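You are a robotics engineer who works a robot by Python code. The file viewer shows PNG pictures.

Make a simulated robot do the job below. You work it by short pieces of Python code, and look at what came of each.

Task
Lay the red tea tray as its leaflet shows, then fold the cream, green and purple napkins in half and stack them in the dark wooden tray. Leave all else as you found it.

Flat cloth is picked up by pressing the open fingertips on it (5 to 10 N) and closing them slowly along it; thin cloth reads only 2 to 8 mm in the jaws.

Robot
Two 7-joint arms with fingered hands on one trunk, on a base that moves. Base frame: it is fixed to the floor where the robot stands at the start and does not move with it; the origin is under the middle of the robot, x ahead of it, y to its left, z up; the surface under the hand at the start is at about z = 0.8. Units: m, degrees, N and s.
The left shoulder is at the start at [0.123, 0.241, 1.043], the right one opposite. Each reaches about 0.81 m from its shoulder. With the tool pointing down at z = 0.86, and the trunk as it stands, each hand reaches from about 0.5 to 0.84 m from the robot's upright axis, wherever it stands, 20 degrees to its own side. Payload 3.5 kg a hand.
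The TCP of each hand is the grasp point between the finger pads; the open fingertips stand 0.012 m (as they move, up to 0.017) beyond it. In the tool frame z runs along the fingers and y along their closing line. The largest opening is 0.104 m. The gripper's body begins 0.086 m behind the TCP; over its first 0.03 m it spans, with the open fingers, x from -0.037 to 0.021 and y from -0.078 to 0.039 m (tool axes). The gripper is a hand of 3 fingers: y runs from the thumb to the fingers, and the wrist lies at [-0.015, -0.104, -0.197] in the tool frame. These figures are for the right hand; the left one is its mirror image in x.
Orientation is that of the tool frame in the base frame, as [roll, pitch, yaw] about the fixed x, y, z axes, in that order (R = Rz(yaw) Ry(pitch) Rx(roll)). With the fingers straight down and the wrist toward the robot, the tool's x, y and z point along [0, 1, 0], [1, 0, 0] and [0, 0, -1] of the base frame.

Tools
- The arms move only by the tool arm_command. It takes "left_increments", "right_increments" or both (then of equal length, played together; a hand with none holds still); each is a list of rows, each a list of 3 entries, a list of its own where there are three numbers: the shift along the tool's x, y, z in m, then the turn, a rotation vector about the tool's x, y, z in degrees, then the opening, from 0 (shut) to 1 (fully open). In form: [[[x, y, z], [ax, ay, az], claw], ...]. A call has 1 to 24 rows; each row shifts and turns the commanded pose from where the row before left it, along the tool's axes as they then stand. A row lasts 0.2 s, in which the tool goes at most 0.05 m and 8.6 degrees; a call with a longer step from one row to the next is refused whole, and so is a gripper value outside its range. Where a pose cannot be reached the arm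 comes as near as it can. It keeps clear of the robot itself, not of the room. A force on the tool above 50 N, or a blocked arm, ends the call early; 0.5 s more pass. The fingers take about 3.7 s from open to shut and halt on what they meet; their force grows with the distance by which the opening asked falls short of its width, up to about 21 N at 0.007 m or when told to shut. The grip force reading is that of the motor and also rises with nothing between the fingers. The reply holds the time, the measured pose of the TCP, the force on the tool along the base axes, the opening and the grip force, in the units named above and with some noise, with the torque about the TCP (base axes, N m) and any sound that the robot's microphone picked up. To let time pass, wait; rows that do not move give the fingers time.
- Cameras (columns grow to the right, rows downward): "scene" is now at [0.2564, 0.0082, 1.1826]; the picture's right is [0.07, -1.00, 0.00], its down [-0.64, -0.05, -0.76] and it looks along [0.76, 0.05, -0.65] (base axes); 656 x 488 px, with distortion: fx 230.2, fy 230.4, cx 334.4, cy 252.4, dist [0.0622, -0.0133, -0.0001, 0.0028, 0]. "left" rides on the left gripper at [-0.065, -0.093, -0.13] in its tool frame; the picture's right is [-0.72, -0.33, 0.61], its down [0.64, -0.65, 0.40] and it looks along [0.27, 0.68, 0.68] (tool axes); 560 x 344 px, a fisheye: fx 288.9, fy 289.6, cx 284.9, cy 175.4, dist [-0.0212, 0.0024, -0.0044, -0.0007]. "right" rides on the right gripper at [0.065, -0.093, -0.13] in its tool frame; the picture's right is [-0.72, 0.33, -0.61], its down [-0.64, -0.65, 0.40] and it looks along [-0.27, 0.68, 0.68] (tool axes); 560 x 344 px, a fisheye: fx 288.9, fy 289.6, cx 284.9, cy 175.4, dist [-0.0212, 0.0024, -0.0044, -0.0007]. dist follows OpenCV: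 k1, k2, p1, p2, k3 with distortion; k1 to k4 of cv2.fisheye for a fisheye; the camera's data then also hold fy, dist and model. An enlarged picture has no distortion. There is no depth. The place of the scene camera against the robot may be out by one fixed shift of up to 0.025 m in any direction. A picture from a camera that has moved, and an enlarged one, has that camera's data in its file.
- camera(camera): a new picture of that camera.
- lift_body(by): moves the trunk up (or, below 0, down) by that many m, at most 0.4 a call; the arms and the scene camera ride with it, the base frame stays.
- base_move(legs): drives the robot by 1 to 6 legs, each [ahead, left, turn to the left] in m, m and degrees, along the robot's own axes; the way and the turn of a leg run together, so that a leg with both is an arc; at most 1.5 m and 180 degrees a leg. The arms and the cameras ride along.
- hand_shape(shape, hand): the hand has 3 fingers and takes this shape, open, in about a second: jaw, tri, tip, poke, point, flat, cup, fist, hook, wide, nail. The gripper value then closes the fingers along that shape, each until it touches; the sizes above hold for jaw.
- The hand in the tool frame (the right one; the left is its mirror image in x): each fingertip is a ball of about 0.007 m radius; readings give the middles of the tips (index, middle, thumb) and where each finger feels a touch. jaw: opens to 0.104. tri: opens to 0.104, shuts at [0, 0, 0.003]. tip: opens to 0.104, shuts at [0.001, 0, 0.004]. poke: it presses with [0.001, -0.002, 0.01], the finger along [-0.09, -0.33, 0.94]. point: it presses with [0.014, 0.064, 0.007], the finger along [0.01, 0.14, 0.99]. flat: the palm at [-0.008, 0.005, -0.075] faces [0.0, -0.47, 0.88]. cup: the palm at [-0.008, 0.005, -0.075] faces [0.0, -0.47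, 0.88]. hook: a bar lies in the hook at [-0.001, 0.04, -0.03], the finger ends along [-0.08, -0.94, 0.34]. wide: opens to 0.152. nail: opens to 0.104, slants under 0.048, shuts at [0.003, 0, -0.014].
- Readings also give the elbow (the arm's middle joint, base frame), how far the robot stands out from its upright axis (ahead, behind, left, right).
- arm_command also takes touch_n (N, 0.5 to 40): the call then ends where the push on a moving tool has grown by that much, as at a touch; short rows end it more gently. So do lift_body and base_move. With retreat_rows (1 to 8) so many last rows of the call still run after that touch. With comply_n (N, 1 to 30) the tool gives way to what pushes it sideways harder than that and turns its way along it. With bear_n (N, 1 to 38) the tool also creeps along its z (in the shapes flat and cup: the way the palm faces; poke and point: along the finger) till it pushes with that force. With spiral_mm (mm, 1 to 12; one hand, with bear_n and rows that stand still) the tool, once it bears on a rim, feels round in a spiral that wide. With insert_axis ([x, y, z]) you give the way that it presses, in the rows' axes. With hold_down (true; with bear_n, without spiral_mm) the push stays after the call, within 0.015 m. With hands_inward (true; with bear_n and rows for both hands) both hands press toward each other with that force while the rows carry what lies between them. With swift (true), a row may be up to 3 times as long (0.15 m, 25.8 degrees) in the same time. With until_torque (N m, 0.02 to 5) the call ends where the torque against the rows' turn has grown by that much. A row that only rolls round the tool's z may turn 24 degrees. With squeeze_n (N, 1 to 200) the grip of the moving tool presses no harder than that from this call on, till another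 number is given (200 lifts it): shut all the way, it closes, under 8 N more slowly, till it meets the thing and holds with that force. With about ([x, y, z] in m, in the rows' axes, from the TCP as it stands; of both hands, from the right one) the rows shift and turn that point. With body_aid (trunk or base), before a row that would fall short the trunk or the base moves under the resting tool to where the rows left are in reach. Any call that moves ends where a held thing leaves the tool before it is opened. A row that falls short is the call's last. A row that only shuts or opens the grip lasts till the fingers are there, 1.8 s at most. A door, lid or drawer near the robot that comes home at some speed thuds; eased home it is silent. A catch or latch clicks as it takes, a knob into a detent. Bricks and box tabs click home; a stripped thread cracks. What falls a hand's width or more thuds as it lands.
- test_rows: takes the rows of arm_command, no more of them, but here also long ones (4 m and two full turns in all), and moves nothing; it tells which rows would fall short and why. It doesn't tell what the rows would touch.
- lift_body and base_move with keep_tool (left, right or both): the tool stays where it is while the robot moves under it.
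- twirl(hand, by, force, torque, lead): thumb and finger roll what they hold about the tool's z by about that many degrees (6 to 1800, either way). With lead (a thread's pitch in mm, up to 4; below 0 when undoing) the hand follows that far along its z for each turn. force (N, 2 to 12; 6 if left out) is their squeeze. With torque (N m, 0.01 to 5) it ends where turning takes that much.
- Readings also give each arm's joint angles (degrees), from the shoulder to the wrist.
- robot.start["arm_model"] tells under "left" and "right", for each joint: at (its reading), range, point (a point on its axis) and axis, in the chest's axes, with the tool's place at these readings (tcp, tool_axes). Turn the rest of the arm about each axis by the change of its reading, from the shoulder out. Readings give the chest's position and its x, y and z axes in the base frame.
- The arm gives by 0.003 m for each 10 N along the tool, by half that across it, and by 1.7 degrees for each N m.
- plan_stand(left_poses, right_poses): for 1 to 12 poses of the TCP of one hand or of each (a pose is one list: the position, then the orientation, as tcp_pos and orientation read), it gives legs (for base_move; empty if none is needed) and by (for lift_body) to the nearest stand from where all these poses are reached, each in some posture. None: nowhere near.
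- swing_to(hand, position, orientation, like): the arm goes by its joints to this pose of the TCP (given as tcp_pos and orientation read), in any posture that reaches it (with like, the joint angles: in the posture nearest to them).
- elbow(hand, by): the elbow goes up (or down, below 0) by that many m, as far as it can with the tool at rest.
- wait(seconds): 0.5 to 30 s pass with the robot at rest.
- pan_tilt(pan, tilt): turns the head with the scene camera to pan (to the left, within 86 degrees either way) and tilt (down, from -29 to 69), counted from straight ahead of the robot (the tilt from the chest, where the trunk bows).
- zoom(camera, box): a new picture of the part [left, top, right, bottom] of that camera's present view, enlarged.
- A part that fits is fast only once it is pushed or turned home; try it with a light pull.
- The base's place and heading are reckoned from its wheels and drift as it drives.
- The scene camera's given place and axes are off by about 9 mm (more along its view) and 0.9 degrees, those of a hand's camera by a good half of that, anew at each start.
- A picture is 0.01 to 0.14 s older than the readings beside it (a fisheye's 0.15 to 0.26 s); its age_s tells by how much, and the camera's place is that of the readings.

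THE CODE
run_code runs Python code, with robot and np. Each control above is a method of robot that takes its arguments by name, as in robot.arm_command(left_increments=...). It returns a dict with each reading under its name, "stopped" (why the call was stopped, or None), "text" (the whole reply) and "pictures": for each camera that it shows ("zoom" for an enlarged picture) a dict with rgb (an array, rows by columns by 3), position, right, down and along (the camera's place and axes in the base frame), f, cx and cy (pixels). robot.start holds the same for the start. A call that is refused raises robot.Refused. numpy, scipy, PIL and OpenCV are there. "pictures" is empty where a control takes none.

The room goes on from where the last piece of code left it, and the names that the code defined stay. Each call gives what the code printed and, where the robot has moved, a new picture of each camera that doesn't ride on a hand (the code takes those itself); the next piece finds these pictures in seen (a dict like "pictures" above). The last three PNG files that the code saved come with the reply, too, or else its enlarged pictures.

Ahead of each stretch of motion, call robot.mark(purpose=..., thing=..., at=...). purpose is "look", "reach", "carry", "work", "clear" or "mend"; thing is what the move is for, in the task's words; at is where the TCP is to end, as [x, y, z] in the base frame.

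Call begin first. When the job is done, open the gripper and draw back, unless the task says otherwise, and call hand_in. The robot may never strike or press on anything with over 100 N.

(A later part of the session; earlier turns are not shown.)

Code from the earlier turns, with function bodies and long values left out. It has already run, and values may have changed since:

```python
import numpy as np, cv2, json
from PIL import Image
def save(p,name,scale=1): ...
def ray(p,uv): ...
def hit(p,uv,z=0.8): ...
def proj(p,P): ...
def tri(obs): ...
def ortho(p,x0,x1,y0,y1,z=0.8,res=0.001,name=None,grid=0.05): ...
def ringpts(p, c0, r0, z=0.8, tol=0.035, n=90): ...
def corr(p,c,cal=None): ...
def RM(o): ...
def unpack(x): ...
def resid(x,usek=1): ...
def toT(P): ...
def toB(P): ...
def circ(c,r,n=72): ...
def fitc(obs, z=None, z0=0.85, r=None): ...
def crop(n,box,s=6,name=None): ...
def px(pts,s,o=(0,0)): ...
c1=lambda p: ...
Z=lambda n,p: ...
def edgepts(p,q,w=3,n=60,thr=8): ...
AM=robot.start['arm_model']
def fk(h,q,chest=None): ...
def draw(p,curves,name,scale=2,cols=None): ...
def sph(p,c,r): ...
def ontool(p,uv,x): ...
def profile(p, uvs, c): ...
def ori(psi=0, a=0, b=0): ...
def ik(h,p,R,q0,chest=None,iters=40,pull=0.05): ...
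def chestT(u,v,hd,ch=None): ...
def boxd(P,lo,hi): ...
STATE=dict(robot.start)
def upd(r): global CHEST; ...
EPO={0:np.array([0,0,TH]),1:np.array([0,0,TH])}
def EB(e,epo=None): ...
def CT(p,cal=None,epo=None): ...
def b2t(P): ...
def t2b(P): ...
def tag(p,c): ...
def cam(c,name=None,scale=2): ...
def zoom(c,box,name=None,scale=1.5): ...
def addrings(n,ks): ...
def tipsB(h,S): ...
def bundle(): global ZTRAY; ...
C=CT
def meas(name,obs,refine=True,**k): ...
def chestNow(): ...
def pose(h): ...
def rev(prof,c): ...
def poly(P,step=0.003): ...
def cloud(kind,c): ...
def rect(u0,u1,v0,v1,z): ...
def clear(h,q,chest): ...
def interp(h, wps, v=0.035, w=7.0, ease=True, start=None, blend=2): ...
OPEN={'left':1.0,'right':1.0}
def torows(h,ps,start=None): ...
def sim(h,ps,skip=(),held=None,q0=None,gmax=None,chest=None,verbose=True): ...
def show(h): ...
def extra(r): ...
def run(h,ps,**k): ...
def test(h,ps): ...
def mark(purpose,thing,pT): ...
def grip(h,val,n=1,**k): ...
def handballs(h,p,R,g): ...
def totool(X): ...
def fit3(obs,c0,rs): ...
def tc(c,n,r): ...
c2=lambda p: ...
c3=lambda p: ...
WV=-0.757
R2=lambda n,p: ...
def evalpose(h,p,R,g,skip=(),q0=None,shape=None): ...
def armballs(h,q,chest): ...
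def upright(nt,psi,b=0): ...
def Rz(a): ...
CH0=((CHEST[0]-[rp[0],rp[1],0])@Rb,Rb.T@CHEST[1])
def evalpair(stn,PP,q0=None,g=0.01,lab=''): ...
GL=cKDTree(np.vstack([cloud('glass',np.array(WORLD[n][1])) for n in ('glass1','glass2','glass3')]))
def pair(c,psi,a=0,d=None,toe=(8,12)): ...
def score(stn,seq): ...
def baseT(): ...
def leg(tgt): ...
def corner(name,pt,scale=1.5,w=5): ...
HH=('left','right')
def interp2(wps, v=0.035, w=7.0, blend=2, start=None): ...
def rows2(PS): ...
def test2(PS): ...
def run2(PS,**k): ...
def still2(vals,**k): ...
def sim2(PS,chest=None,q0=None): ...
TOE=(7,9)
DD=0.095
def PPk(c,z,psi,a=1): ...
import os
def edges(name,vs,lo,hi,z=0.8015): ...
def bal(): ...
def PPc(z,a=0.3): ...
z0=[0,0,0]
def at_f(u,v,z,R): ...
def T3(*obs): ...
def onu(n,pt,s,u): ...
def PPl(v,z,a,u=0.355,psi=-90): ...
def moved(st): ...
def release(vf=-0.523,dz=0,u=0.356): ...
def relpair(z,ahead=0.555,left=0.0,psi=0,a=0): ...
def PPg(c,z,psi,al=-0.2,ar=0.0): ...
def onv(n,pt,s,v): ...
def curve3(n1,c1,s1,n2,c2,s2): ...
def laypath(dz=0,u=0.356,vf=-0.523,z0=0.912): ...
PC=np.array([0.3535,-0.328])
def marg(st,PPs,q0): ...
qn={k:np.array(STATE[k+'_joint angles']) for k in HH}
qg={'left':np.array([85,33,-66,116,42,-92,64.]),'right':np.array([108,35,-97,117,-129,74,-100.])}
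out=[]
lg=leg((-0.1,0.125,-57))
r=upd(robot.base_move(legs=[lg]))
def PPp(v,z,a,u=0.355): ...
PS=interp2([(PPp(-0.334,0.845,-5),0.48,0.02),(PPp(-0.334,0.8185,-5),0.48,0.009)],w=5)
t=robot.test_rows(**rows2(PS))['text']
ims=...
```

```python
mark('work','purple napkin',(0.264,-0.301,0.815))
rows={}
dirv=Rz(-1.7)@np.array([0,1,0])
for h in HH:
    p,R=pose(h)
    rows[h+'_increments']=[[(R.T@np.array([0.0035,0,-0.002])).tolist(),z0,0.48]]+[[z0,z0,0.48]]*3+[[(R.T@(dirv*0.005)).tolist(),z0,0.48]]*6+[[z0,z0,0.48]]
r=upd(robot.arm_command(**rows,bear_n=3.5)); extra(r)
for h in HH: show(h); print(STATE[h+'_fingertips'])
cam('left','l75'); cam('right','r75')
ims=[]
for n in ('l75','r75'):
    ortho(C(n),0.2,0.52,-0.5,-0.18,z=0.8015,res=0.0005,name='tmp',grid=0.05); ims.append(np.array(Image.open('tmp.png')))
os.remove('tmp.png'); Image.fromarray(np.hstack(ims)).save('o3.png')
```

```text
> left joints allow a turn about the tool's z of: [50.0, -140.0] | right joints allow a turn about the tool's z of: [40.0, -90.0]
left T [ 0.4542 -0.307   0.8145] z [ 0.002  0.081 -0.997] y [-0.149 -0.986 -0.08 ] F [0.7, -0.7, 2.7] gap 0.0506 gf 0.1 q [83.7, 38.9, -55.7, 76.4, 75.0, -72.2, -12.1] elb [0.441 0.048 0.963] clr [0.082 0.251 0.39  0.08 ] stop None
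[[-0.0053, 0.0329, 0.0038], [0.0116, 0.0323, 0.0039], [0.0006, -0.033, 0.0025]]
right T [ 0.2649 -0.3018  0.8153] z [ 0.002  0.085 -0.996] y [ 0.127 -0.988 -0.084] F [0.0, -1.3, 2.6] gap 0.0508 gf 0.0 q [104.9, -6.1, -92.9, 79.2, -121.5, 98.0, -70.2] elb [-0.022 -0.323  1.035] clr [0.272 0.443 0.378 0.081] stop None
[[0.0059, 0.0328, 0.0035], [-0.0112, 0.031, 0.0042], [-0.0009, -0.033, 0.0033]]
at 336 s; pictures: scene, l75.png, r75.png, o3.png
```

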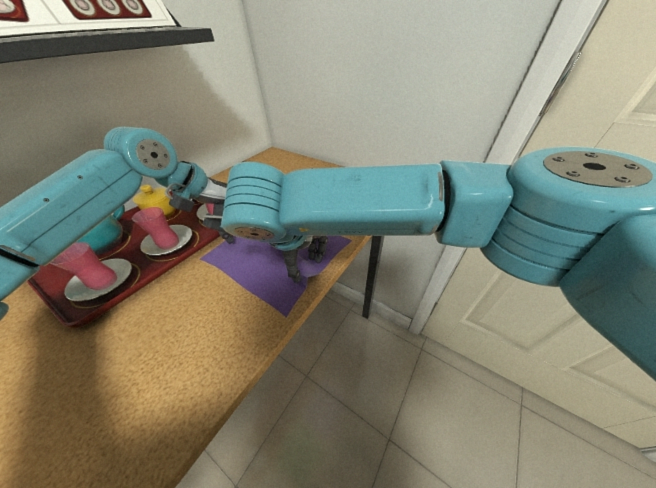

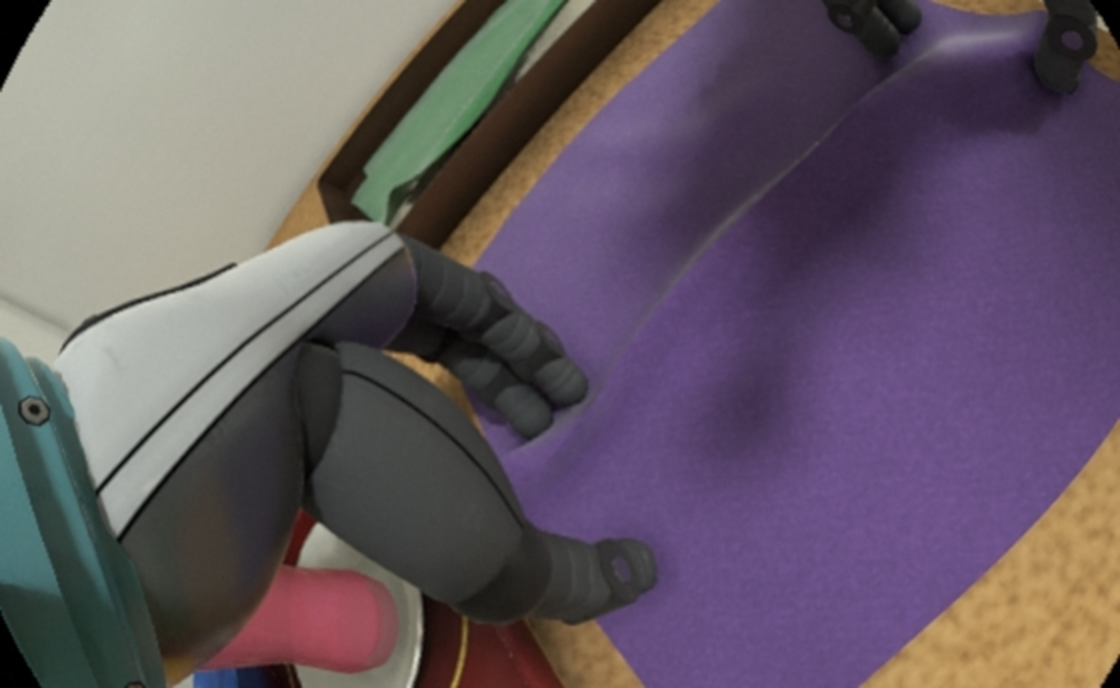

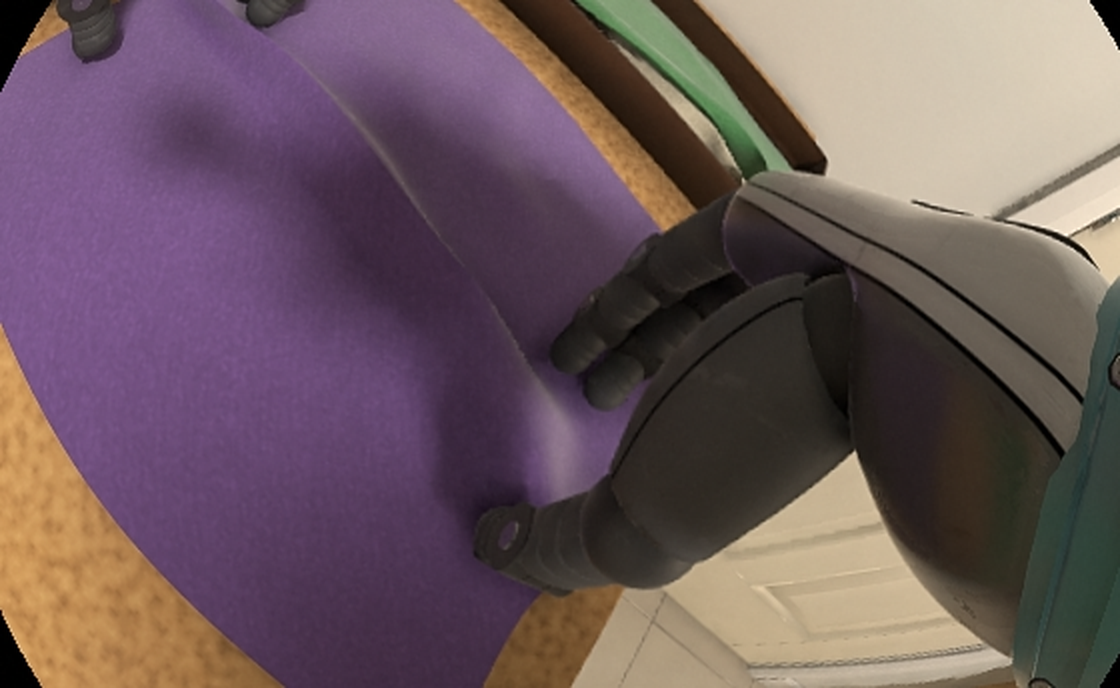

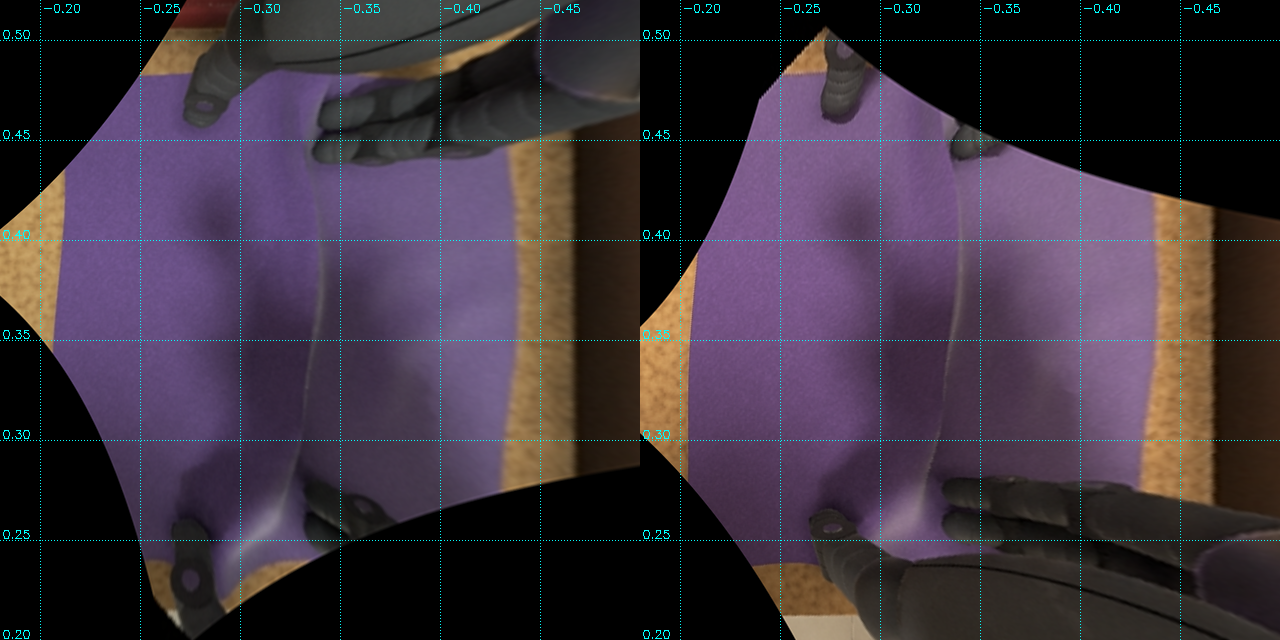

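```python
cam('left','l75'); cam('right','r75'); zoom('scene',[190,200,370,334],'zs',1.2)
def edgesv(name,us,lo,hi,z=0.8015):
    im=cv2.cvtColor(ortho(C(name),min(us)-0.01,max(us)+0.01,lo,hi,z=z,res=0.0004,grid=0),cv2.COLOR_RGB2LAB).astype('f'); out=[]
    for u in us:
        c=int((max(us)+0.01-u)/0.0004); pr=cv2.GaussianBlur(im[c-6:c+7,:,1:].mean(0)[:,None,:],(1,9),0)[:,0]
        out.append(round(hi-0.0004*(np.argmax(-np.diff(pr[:,1])*np.sign(np.mean([lo,hi])+0.33))+0.5),4))
    return np.array(out)
us=[0.29,0.32,0.36,0.39,0.42]
for n in ('l74','r74','l75','r75'): print(n,edgesv(n,us,-0.225,-0.195),edgesv(n,us,-0.466,-0.40))
for o in curve3('r75',[(300,62),(340,105),(400,185),(460,262),(520,355),(550,410),(560,450)],2,'l75',[(510,453),(550,432),(590,400),(630,340),(680,275),(740,213),(820,140),(880,85),(930,52),(1000,38)],2): print(o)
zoom('left',[380,0,560,110],'lz',1.2); zoom('right',[0,0,180,110],'rz',1.2)
```

```text
l74 [-0.1952 -0.1952 -0.2164 -0.2104 -0.1952] [-0.4498 -0.4534 -0.4582 -0.4582 -0.457 ]
r74 [-0.2188 -0.2052 -0.2148 -0.1952 -0.1952] [-0.4502 -0.4542 -0.4586 -0.459  -0.4582]
l75 [-0.1952 -0.2208 -0.2072 -0.21   -0.212 ] [-0.4318 -0.435  -0.4386 -0.4386 -0.437 ]
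r75 [-0.204  -0.204  -0.2056 -0.2084 -0.2216] [-0.4306 -0.4342 -0.4382 -0.4382 -0.437 ]
(array([ 0.4077, -0.3284,  0.8143]), [0.0, 0.0])
(array([ 0.3942, -0.3425,  0.7983]), [0.0, 0.0])
(array([ 0.3925, -0.4404,  0.6771]), [0.0, 0.0])
(array([ 0.3713, -0.8539,  0.1661]), [0.0, 0.0])
(array([ 0.334 , -0.1001,  1.0932]), [0.0, 0.0])
(array([ 0.3514, -0.111 ,  1.0872]), [0.0, 0.0])
(array([ 0.2583, -0.3082,  0.803 ]), [0.0, 0.0])
at 336 s; pictures: zs.png, lz.png, rz.png
```

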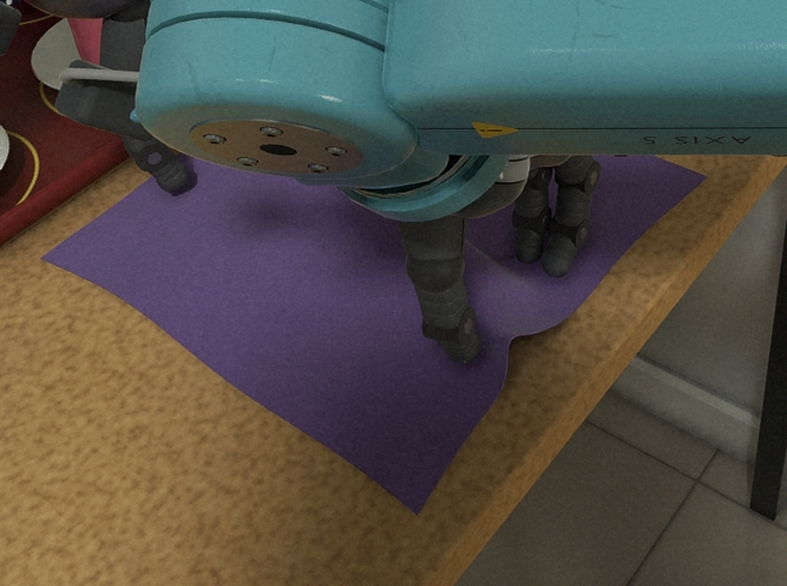

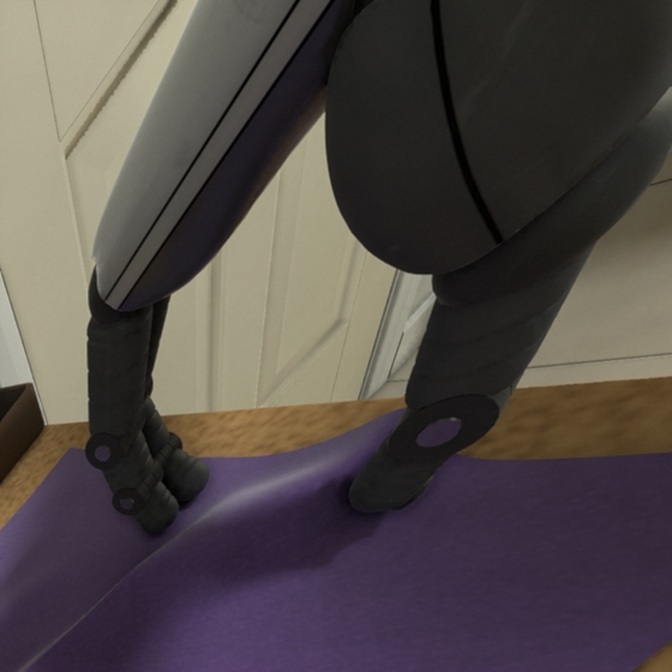

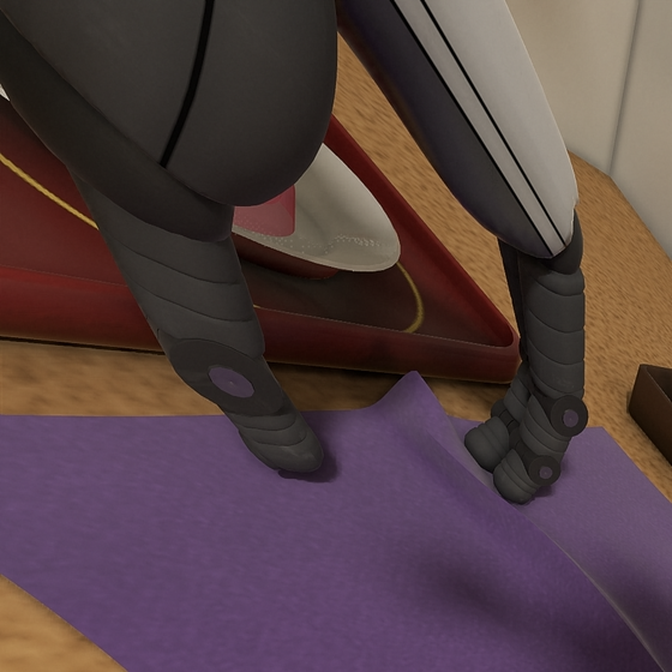

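```python
rows={}
for h,d in (('left',0.013),('right',0.015)):
    p,R=pose(h); rows[h+'_increments']=[[(R.T@(dirv*d/3)).tolist(),z0,0.48]]*3+[[z0,z0,0.48]]
r=upd(robot.arm_command(**rows,bear_n=3.5)); extra(r)
for h in HH: show(h)
cam('left','l76',1); cam('right','r76',1)
for n in ('l76','r76'): print(n,edgesv(n,us,-0.225,-0.19),edgesv(n,us,-0.466,-0.40))
zoom('left',[380,0,560,110],'lz',1.2); zoom('right',[0,0,180,110],'rz',1.2); zoom('scene',[190,200,370,334],'zs',1.2)
```

```text
> left joints allow a turn about the tool's z of: [50.0, -150.0] | right joints allow a turn about the tool's z of: [40.0, -90.0]
left T [ 0.4546 -0.2939  0.8146] z [ 0.002  0.083 -0.997] y [-0.152 -0.985 -0.082] F [0.3, -0.3, 2.7] gap 0.0502 gf 0.2 q [82.6, 41.4, -55.2, 79.9, 75.4, -72.5, -11.3] elb [0.446 0.061 0.962] clr [0.081 0.251 0.403 0.081] stop None
right T [ 0.2648 -0.2872  0.8153] z [ 0.002  0.085 -0.996] y [ 0.127 -0.988 -0.084] F [-0.2, -1.0, 1.9] gap 0.0499 gf 0.1 q [104.8, -7.2, -92.8, 80.3, -121.2, 99.2, -68.2] elb [-0.018 -0.32   1.035] clr [0.272 0.444 0.383 0.081] stop None
l76 [-0.2214 -0.207  -0.207  -0.2098 -0.2118] [-0.4158 -0.4202 -0.425  -0.4254 -0.4242]
r76 [-0.2038 -0.2038 -0.2054 -0.2082 -0.2102] [-0.415  -0.4198 -0.4246 -0.425  -0.4238]
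at 337 s; pictures: scene, lz.png, rz.png, zs.png
```

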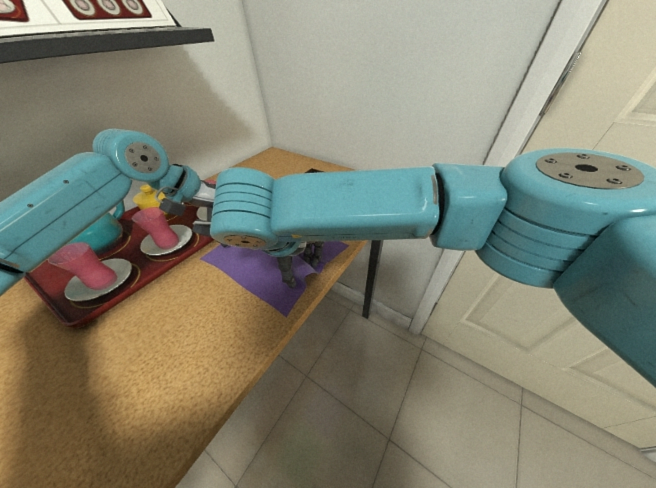

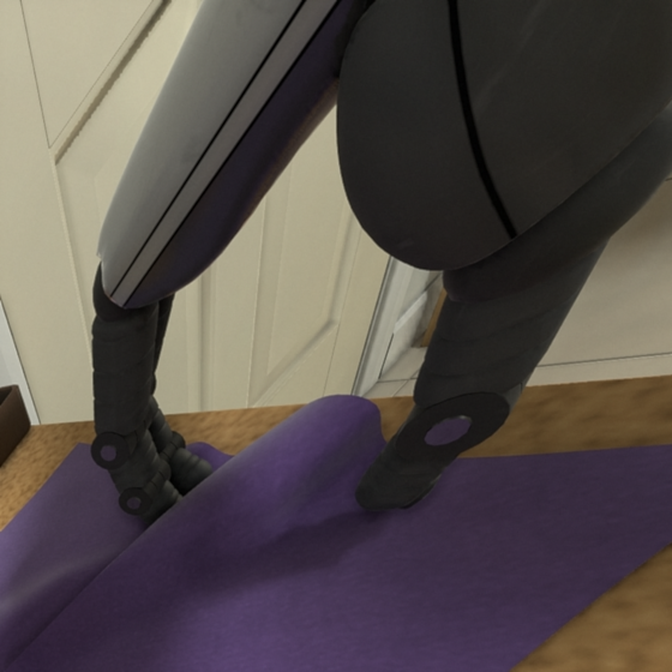

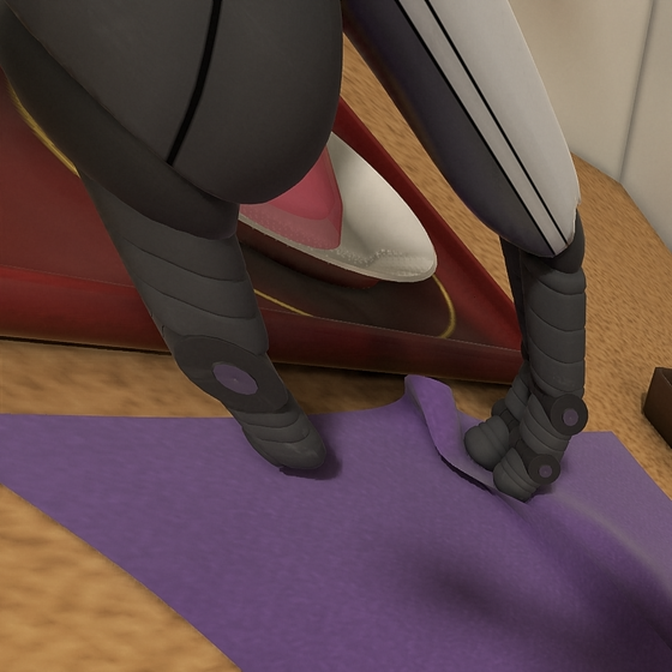

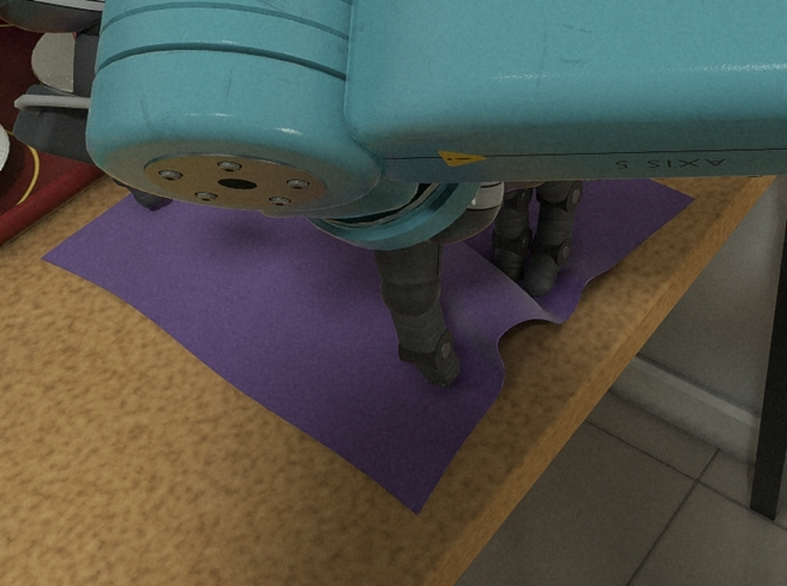

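```python
zoom('left',[220,140,380,300],'lz',1.5); zoom('right',[80,0,170,60],'rz',1.2); cam('left','l76')
```

```text
at 337 s; pictures: lz.png, rz.png, l76.png
```

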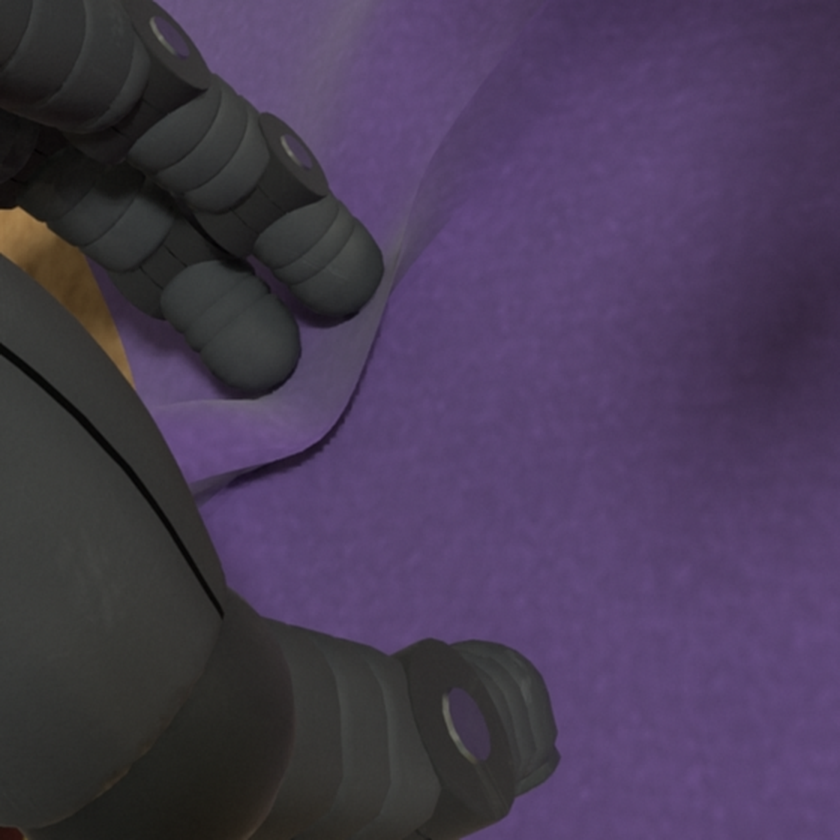

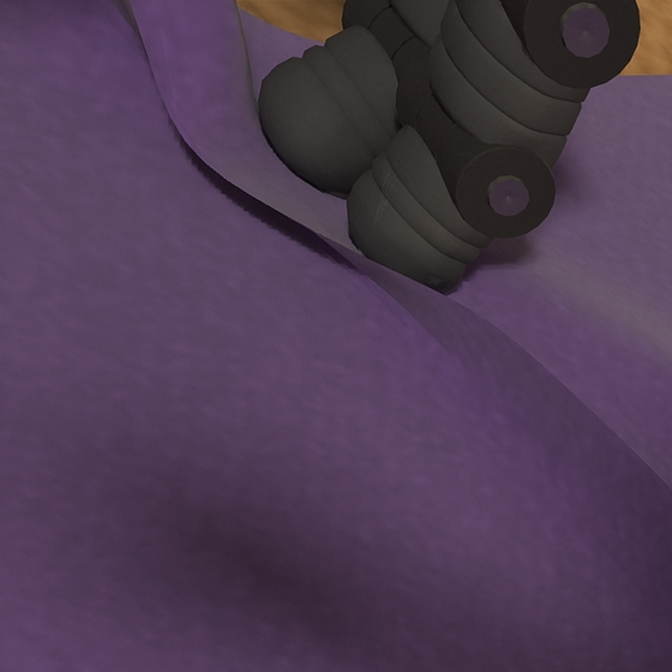

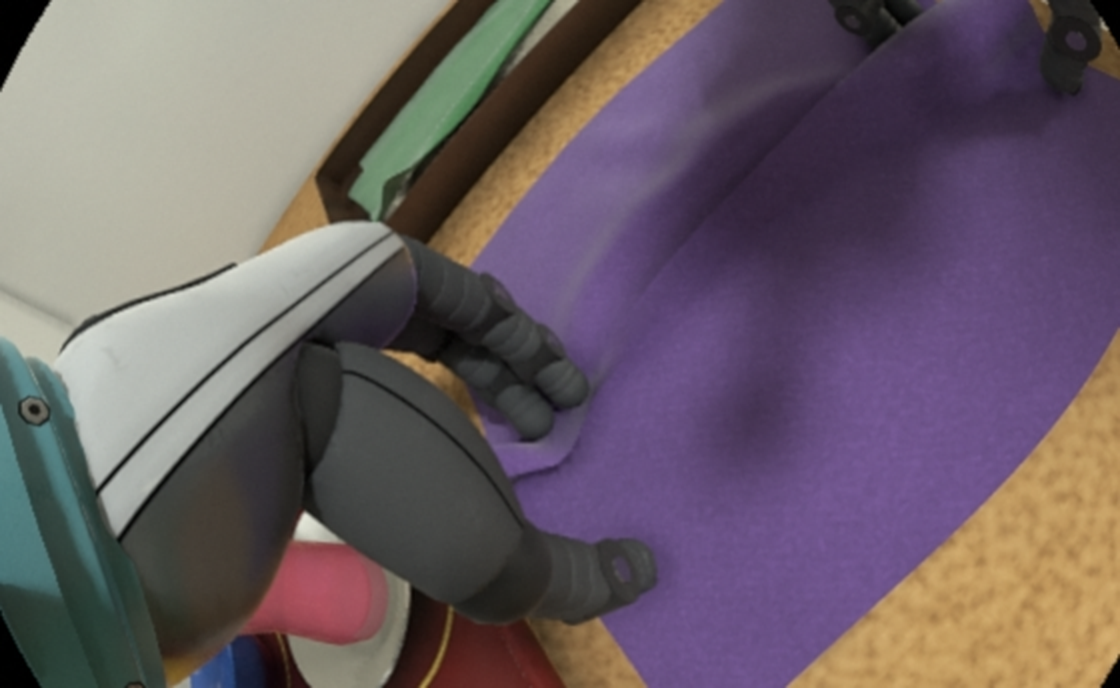

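```python
mark('mend','purple napkin',(0.454,-0.309,0.815))
p,R=pose('left'); rows=[[(R.T@(-dirv*0.005)).tolist(),z0,0.48]]*3+[[z0,z0,0.48]]*2
r=upd(robot.arm_command(left_increments=rows,bear_n=3.5)); extra(r); show('left')
cam('left','l76',1); cam('right','r76',1)
us=[0.29,0.32,0.36,0.39,0.42,0.435]
for n in ('l76','r76'): print(n,edgesv(n,us,-0.225,-0.19),edgesv(n,us,-0.466,-0.40))
zoom('left',[220,140,380,300],'lz',1.2); zoom('right',[0,0,180,110],'rz',1.2); cam('left','l76')
```

```text
> left_mean force: [-0.91, 3.89, 4.69] | right_mean force: [0.0, -0.89, 1.75] | left joints allow a turn about the tool's z of: [50.0, -130.0]
left T [ 0.4548 -0.307   0.8148] z [ 0.     0.083 -0.997] y [-0.151 -0.985 -0.082] F [-0.6, 3.9, 4.5] gap 0.0495 gf 0.0 q [83.8, 38.6, -55.5, 76.0, 75.0, -72.6, -12.5] elb [0.441 0.047 0.963] clr [0.081 0.251 0.389 0.081] stop None
l76 [-0.1902 -0.221  -0.2074 -0.2102 -0.2126 -0.2126] [-0.4158 -0.4206 -0.4258 -0.4278 -0.4362 -0.4282]
r76 [-0.2038 -0.2038 -0.2054 -0.2082 -0.2102 -0.2126] [-0.4146 -0.4198 -0.425  -0.427  -0.4386 -0.4002]
at 339 s; pictures: scene, lz.png, rz.png, l76.png
```

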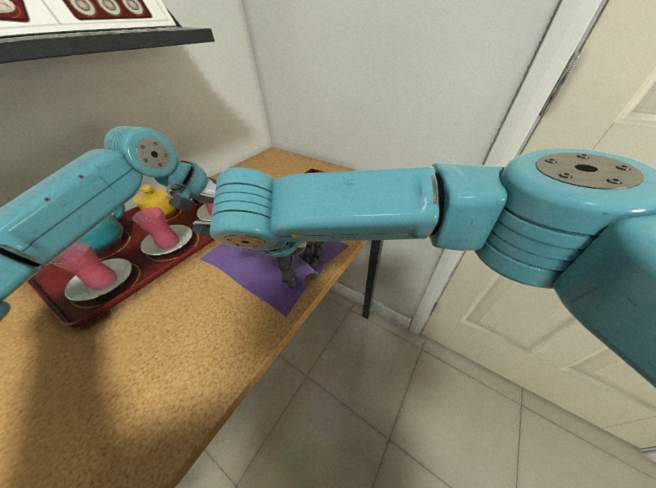

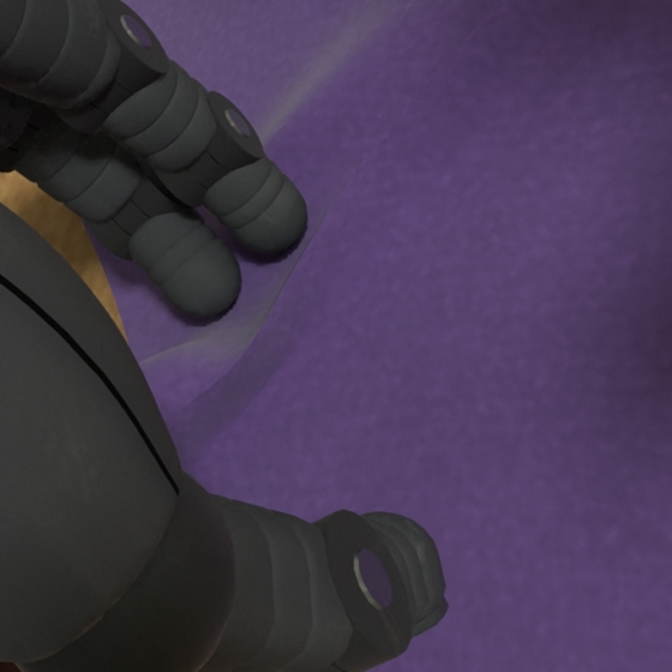

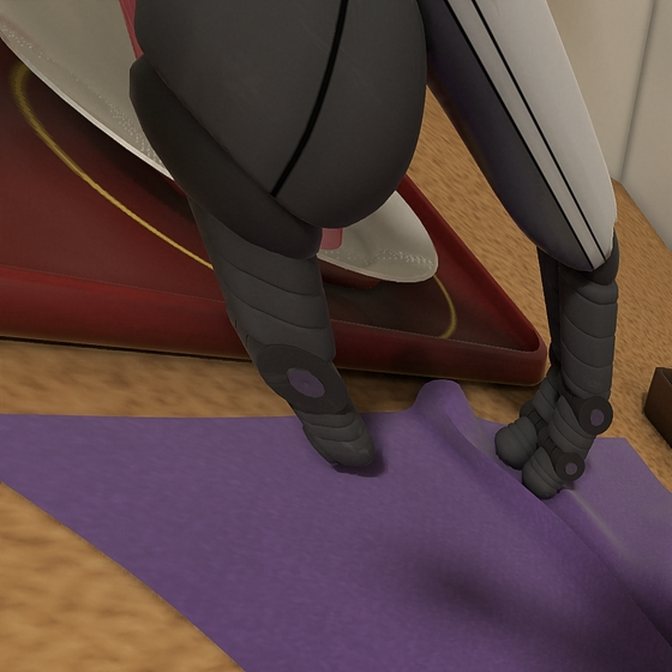

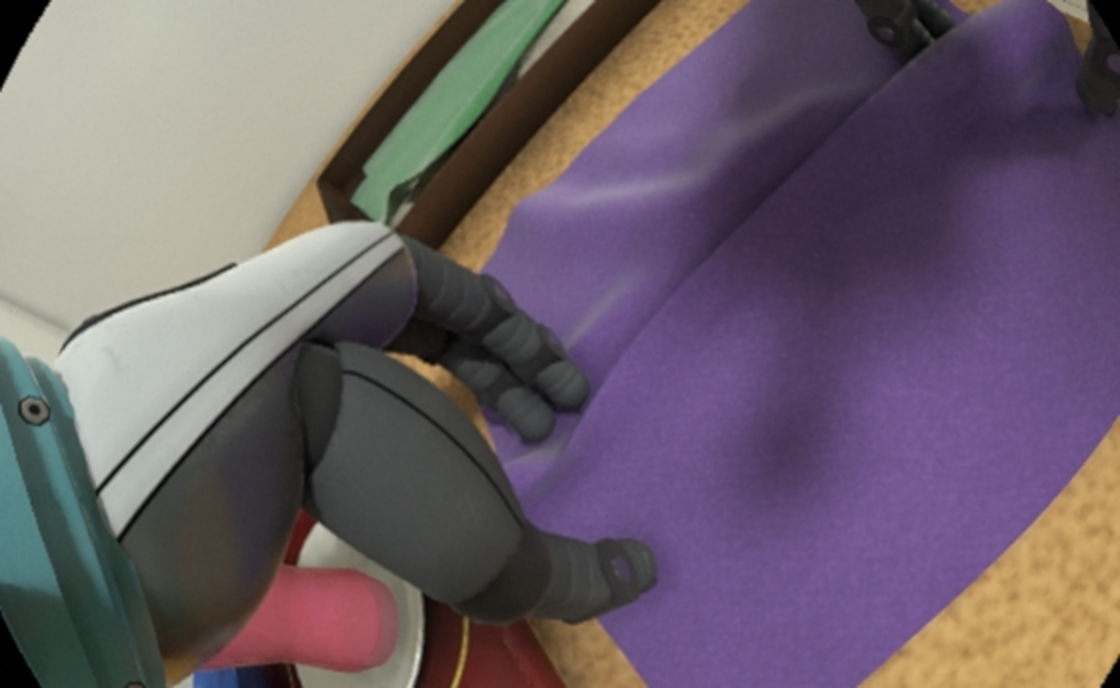

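```python
mark('work','purple napkin',(0.265,-0.312,0.813))
rows={}
for h,up_,bk in (('left',0.0012,-0.0012),('right',0.0004,0.0)):
    rw=[[[0,bk,-up_],z0,0.48]]; g0=0.48
    for g in np.linspace(0.48,0.2,7)[1:]:
        rw.append([[0,(g0-g)*0.104/2,0],z0,float(g)]); g0=g
    rows[h+'_increments']=rw+[[z0,z0,0.2]]
r=upd(robot.arm_command(**rows)); extra(r)
for h in HH: OPEN[h]=0.2; show(h); print(STATE[h+'_fingertips'])
cam('left','l76',1); cam('right','r76',1)
us=[0.29,0.32,0.36,0.39,0.42]
for n in ('l76','r76'): print(n,edgesv(n,us,-0.235,-0.19),edgesv(n,us,-0.466,-0.40))
zoom('left',[380,0,560,110],'lz',1.2); zoom('right',[0,0,180,110],'rz',1.2); zoom('left',[220,140,380,300],'lz2',1.2)
```

```text
> left joints allow a turn about the tool's z of: [40.0, -100.0] | right joints allow a turn about the tool's z of: [40.0, -90.0]
left T [ 0.4522 -0.3216  0.8133] z [ 0.002  0.084 -0.996] y [-0.152 -0.985 -0.084] F [0.5, -0.7, 2.8] gap 0.024 gf 0.7 q [84.7, 35.9, -55.9, 72.5, 74.2, -72.3, -13.1] elb [0.436 0.033 0.964] clr [0.084 0.253 0.375 0.079] stop None
[[-0.0058, 0.0187, 0.0041], [0.0112, 0.0171, 0.003], [0.0001, -0.0171, 0.0019]]
right T [ 0.2667 -0.301   0.8131] z [-0.001  0.088 -0.996] y [ 0.127 -0.988 -0.087] F [-1.0, 0.5, 0.0] gap 0.0132 gf 3.0 q [104.8, -6.5, -93.1, 78.5, -121.3, 97.5, -70.4] elb [-0.02  -0.322  1.034] clr [0.271 0.441 0.38  0.079] stop None
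[[0.0056, 0.0106, 0.0029], [-0.0111, 0.0149, 0.0029], [0.001, -0.0063, 0.0017]]
l76 [-0.1902 -0.2334 -0.2094 -0.2106 -0.2118] [-0.4102 -0.4162 -0.4238 -0.4254 -0.4266]
r76 [-0.2102 -0.2086 -0.2082 -0.2094 -0.2194] [-0.4122 -0.4186 -0.4262 -0.4274 -0.4294]
at 342 s; pictures: scene, lz.png, rz.png, lz2.png
```

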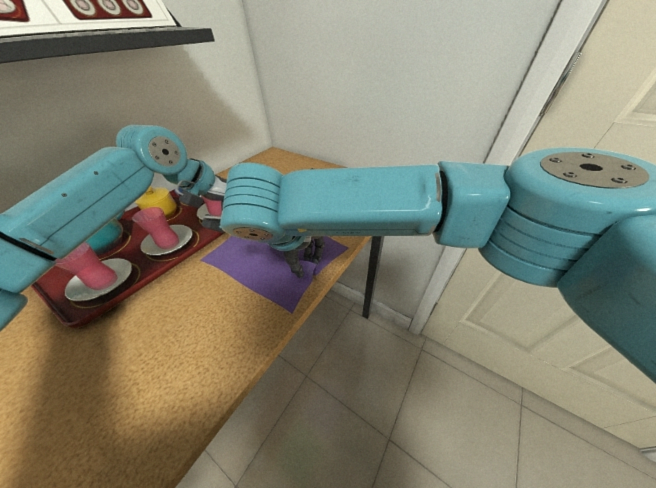

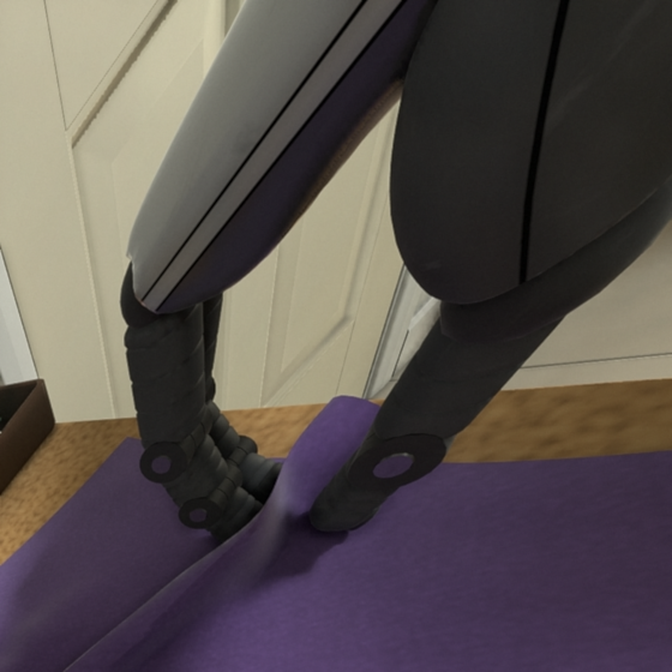

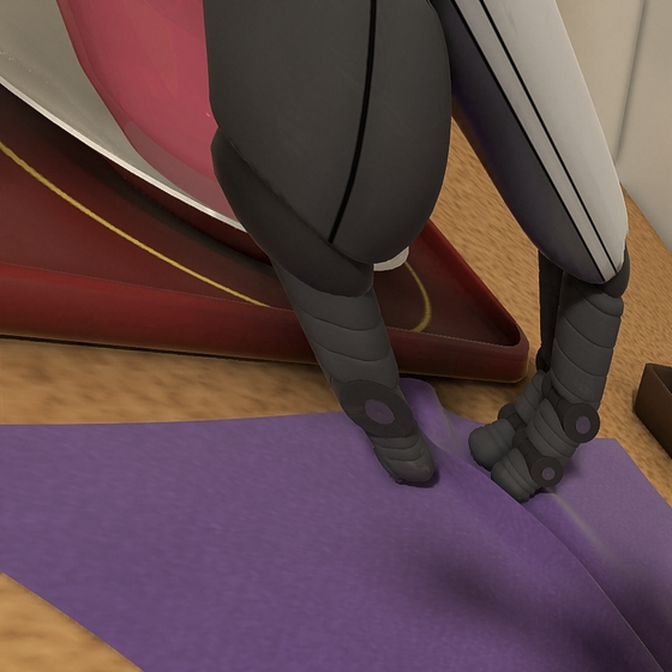

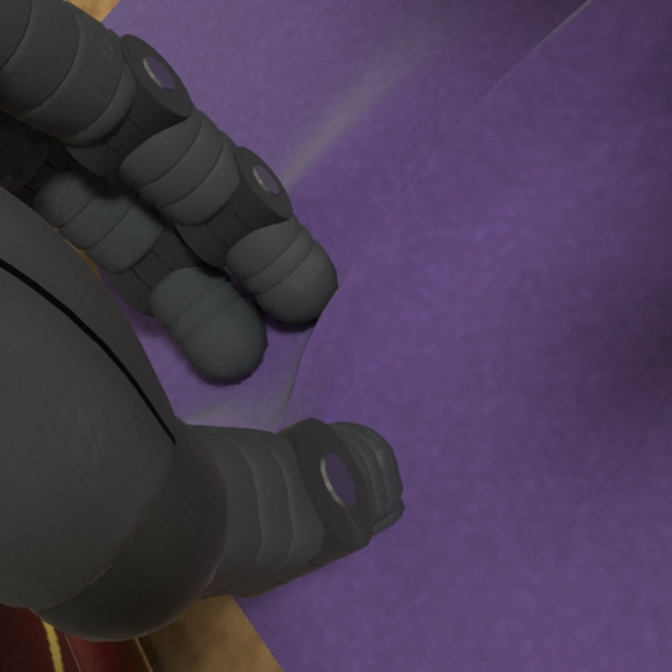

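```python
rows=[[z0,[-2.6,0,0],0.2],[z0,[-2.6,0,0],0.2],[z0,z0,0.2],[z0,z0,0.2]]
r=upd(robot.arm_command(left_increments=rows,bear_n=4.5,about=[0,0.018,0.011])); extra(r); show('left'); print(STATE['left_fingertips'],STATE['left_torque'])
L=[[[0,0.003,0],z0,0]]*3+[[z0,z0,0]]*2
r=upd(robot.arm_command(left_increments=L,right_increments=[[z0,z0,0]]*5)); extra(r)
for h in HH: OPEN[h]=0; show(h); print(STATE[h+'_fingertips'])
cam('left','l76',1); cam('right','r76',1)
for n in ('l76','r76'): print(n,edgesv(n,us,-0.245,-0.19),edgesv(n,us,-0.466,-0.39))
zoom('left',[380,0,560,110],'lz',1.2); zoom('right',[0,0,180,110],'rz',1.2); zoom('left',[220,140,380,300],'lz2',1.2)
```

```text
> left joints allow a turn about the tool's z of: [40.0, -100.0] | stopped in row 1 (right hand): the held thing left the tool; the commanded pose is now the measured one
left T [ 0.4528 -0.3197  0.8142] z [ 0.003  0.086 -0.996] y [-0.151 -0.985 -0.085] F [-0.1, 1.8, 1.7] gap 0.0209 gf 0.1 q [84.8, 36.1, -55.9, 72.8, 74.2, -72.5, -13.0] elb [0.436 0.034 0.964] clr [0.082 0.253 0.377 0.08 ] stop stopped in row 1 (right hand): the held thing left the tool; the commanded pose is now the measured one
[[-0.0062, 0.0187, 0.0039], [0.0107, 0.0183, 0.004], [0.0002, -0.0186, 0.0027]] [-0.12, 0.01, -0.01]
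  > left_mean force: [0.21, 0.27, 2.44] | right_mean force: [-0.42, 0.38, 0.64] | left joints allow a turn about the tool's z of: [40.0, -100.0] | right joints allow a turn about the tool's z of: [40.0, -90.0]
left T [ 0.4511 -0.3301  0.8139] z [ 0.003  0.086 -0.996] y [-0.152 -0.985 -0.085] F [0.1, 0.7, 3.0] gap 0.0 gf 20.1 q [85.6, 34.0, -56.1, 70.1, 73.8, -72.3, -13.8] elb [0.432 0.024 0.966] clr [0.084 0.255 0.366 0.08 ] stop None
[[-0.0057, 0.0032, 0.0037], [0.0071, 0.0008, 0.0034], [0.0006, -0.0107, 0.0044]]
right T [ 0.2666 -0.3005  0.8138] z [-0.001  0.088 -0.996] y [ 0.127 -0.988 -0.087] F [0.2, 0.3, 1.1] gap 0.0 gf 21.1 q [104.9, -6.5, -93.0, 78.6, -121.3, 97.6, -70.3] elb [-0.02  -0.323  1.035] clr [0.27  0.441 0.38  0.08 ] stop None
[[0.0062, 0.0032, 0.0041], [-0.0103, 0.0015, 0.0039], [-0.0001, -0.0068, 0.0046]]
l76 [-0.1902 -0.2418 -0.2134 -0.215  -0.2234] [-0.4074 -0.4162 -0.4246 -0.427  -0.4282]
r76 [-0.2122 -0.2106 -0.211  -0.213  -0.2198] [-0.4058 -0.4146 -0.4234 -0.4258 -0.4266]
at 344 s; pictures: scene, lz.png, rz.png, lz2.png
```

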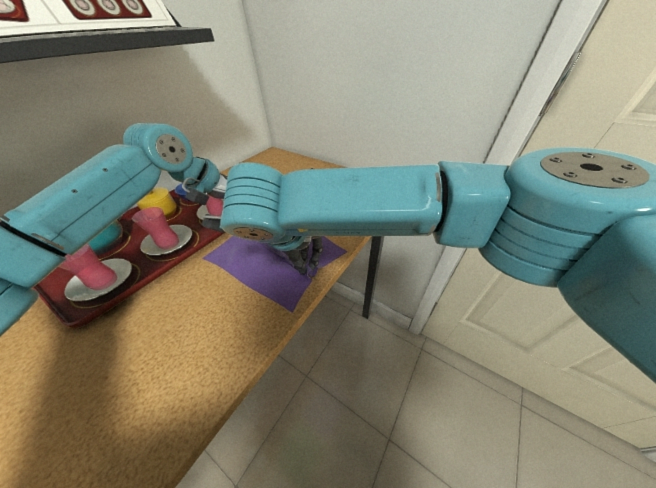

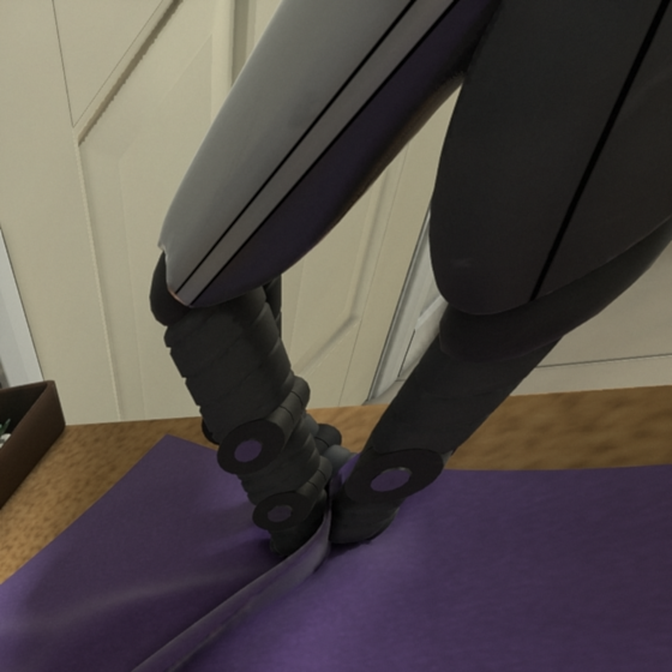

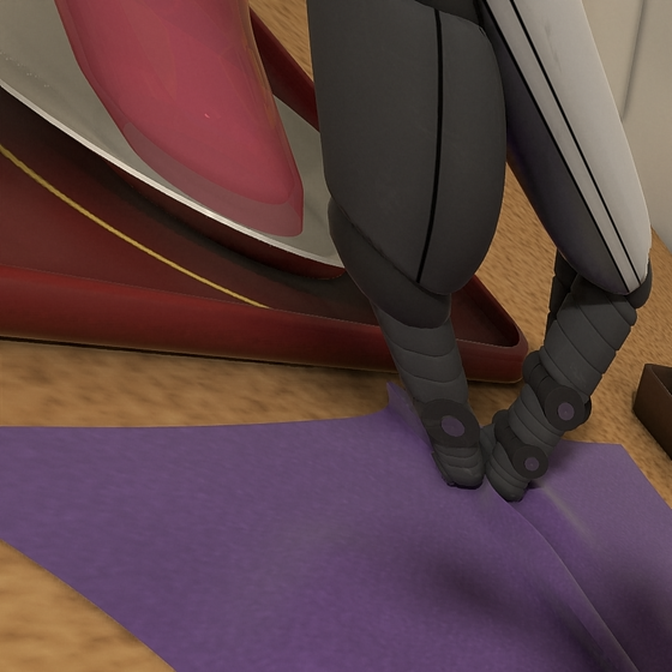

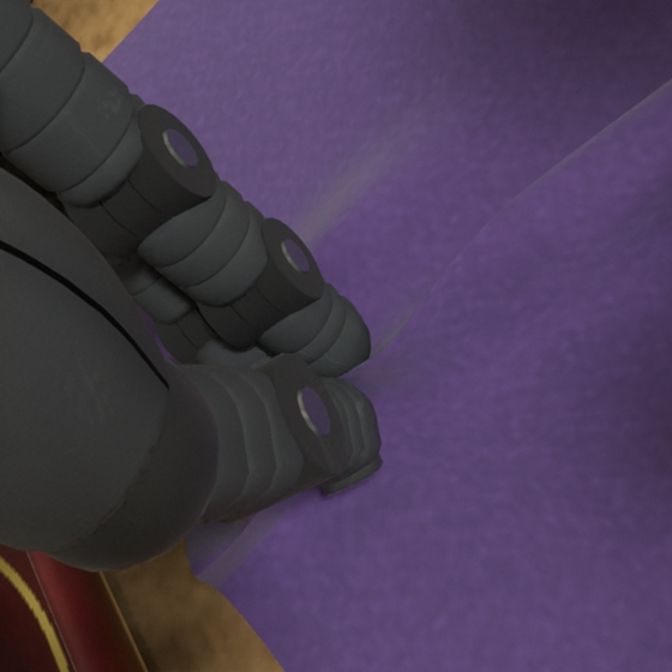

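```python
h='left'; p,R=pose(h); Rl=PPp(-0.327,0.8,0.4)['left'][1]
mark('mend','purple napkin',(0.455,-0.327,0.812))
ps=interp(h,[(np.array([0.453,-0.329,0.827]),Rl,0,0.007)],w=3)+[(np.array([0.453,-0.329,0.827]),Rl,0)]
run(h,ps)
cam('left','l76',1); cam('right','r76',1)
us=[0.36,0.39,0.42,0.44]
for n in ('l76','r76'): print(n,edgesv(n,us,-0.245,-0.19),edgesv(n,us,-0.466,-0.39))
zoom('right',[0,0,180,110],'rz',1.2); zoom('left',[220,140,380,300],'lz2',1.2); zoom('scene',[170,190,370,339],'zs',1.2)
```

```text
> left joints allow a turn about the tool's z of: [50.0, -130.0]
left T [ 0.4526 -0.3289  0.826 ] z [-0.003 -0.008 -1.   ] y [-0.15  -0.989  0.009] F [-1.4, -0.1, -1.1] gap 0.0 gf 20.6 q [83.3, 37.5, -53.6, 75.6, 74.4, -68.7, -13.1] elb [0.439 0.043 0.96 ] clr [0.079 0.252 0.377 0.095] stop None
l76 [-0.2142 -0.2162 -0.2194 -0.2402] [-0.4246 -0.427  -0.4286 -0.429 ]
r76 [-0.2122 -0.2142 -0.2198 -0.2278] [-0.4234 -0.4258 -0.4274 -0.3902]
at 346 s; pictures: scene, rz.png, lz2.png, zs.png
```

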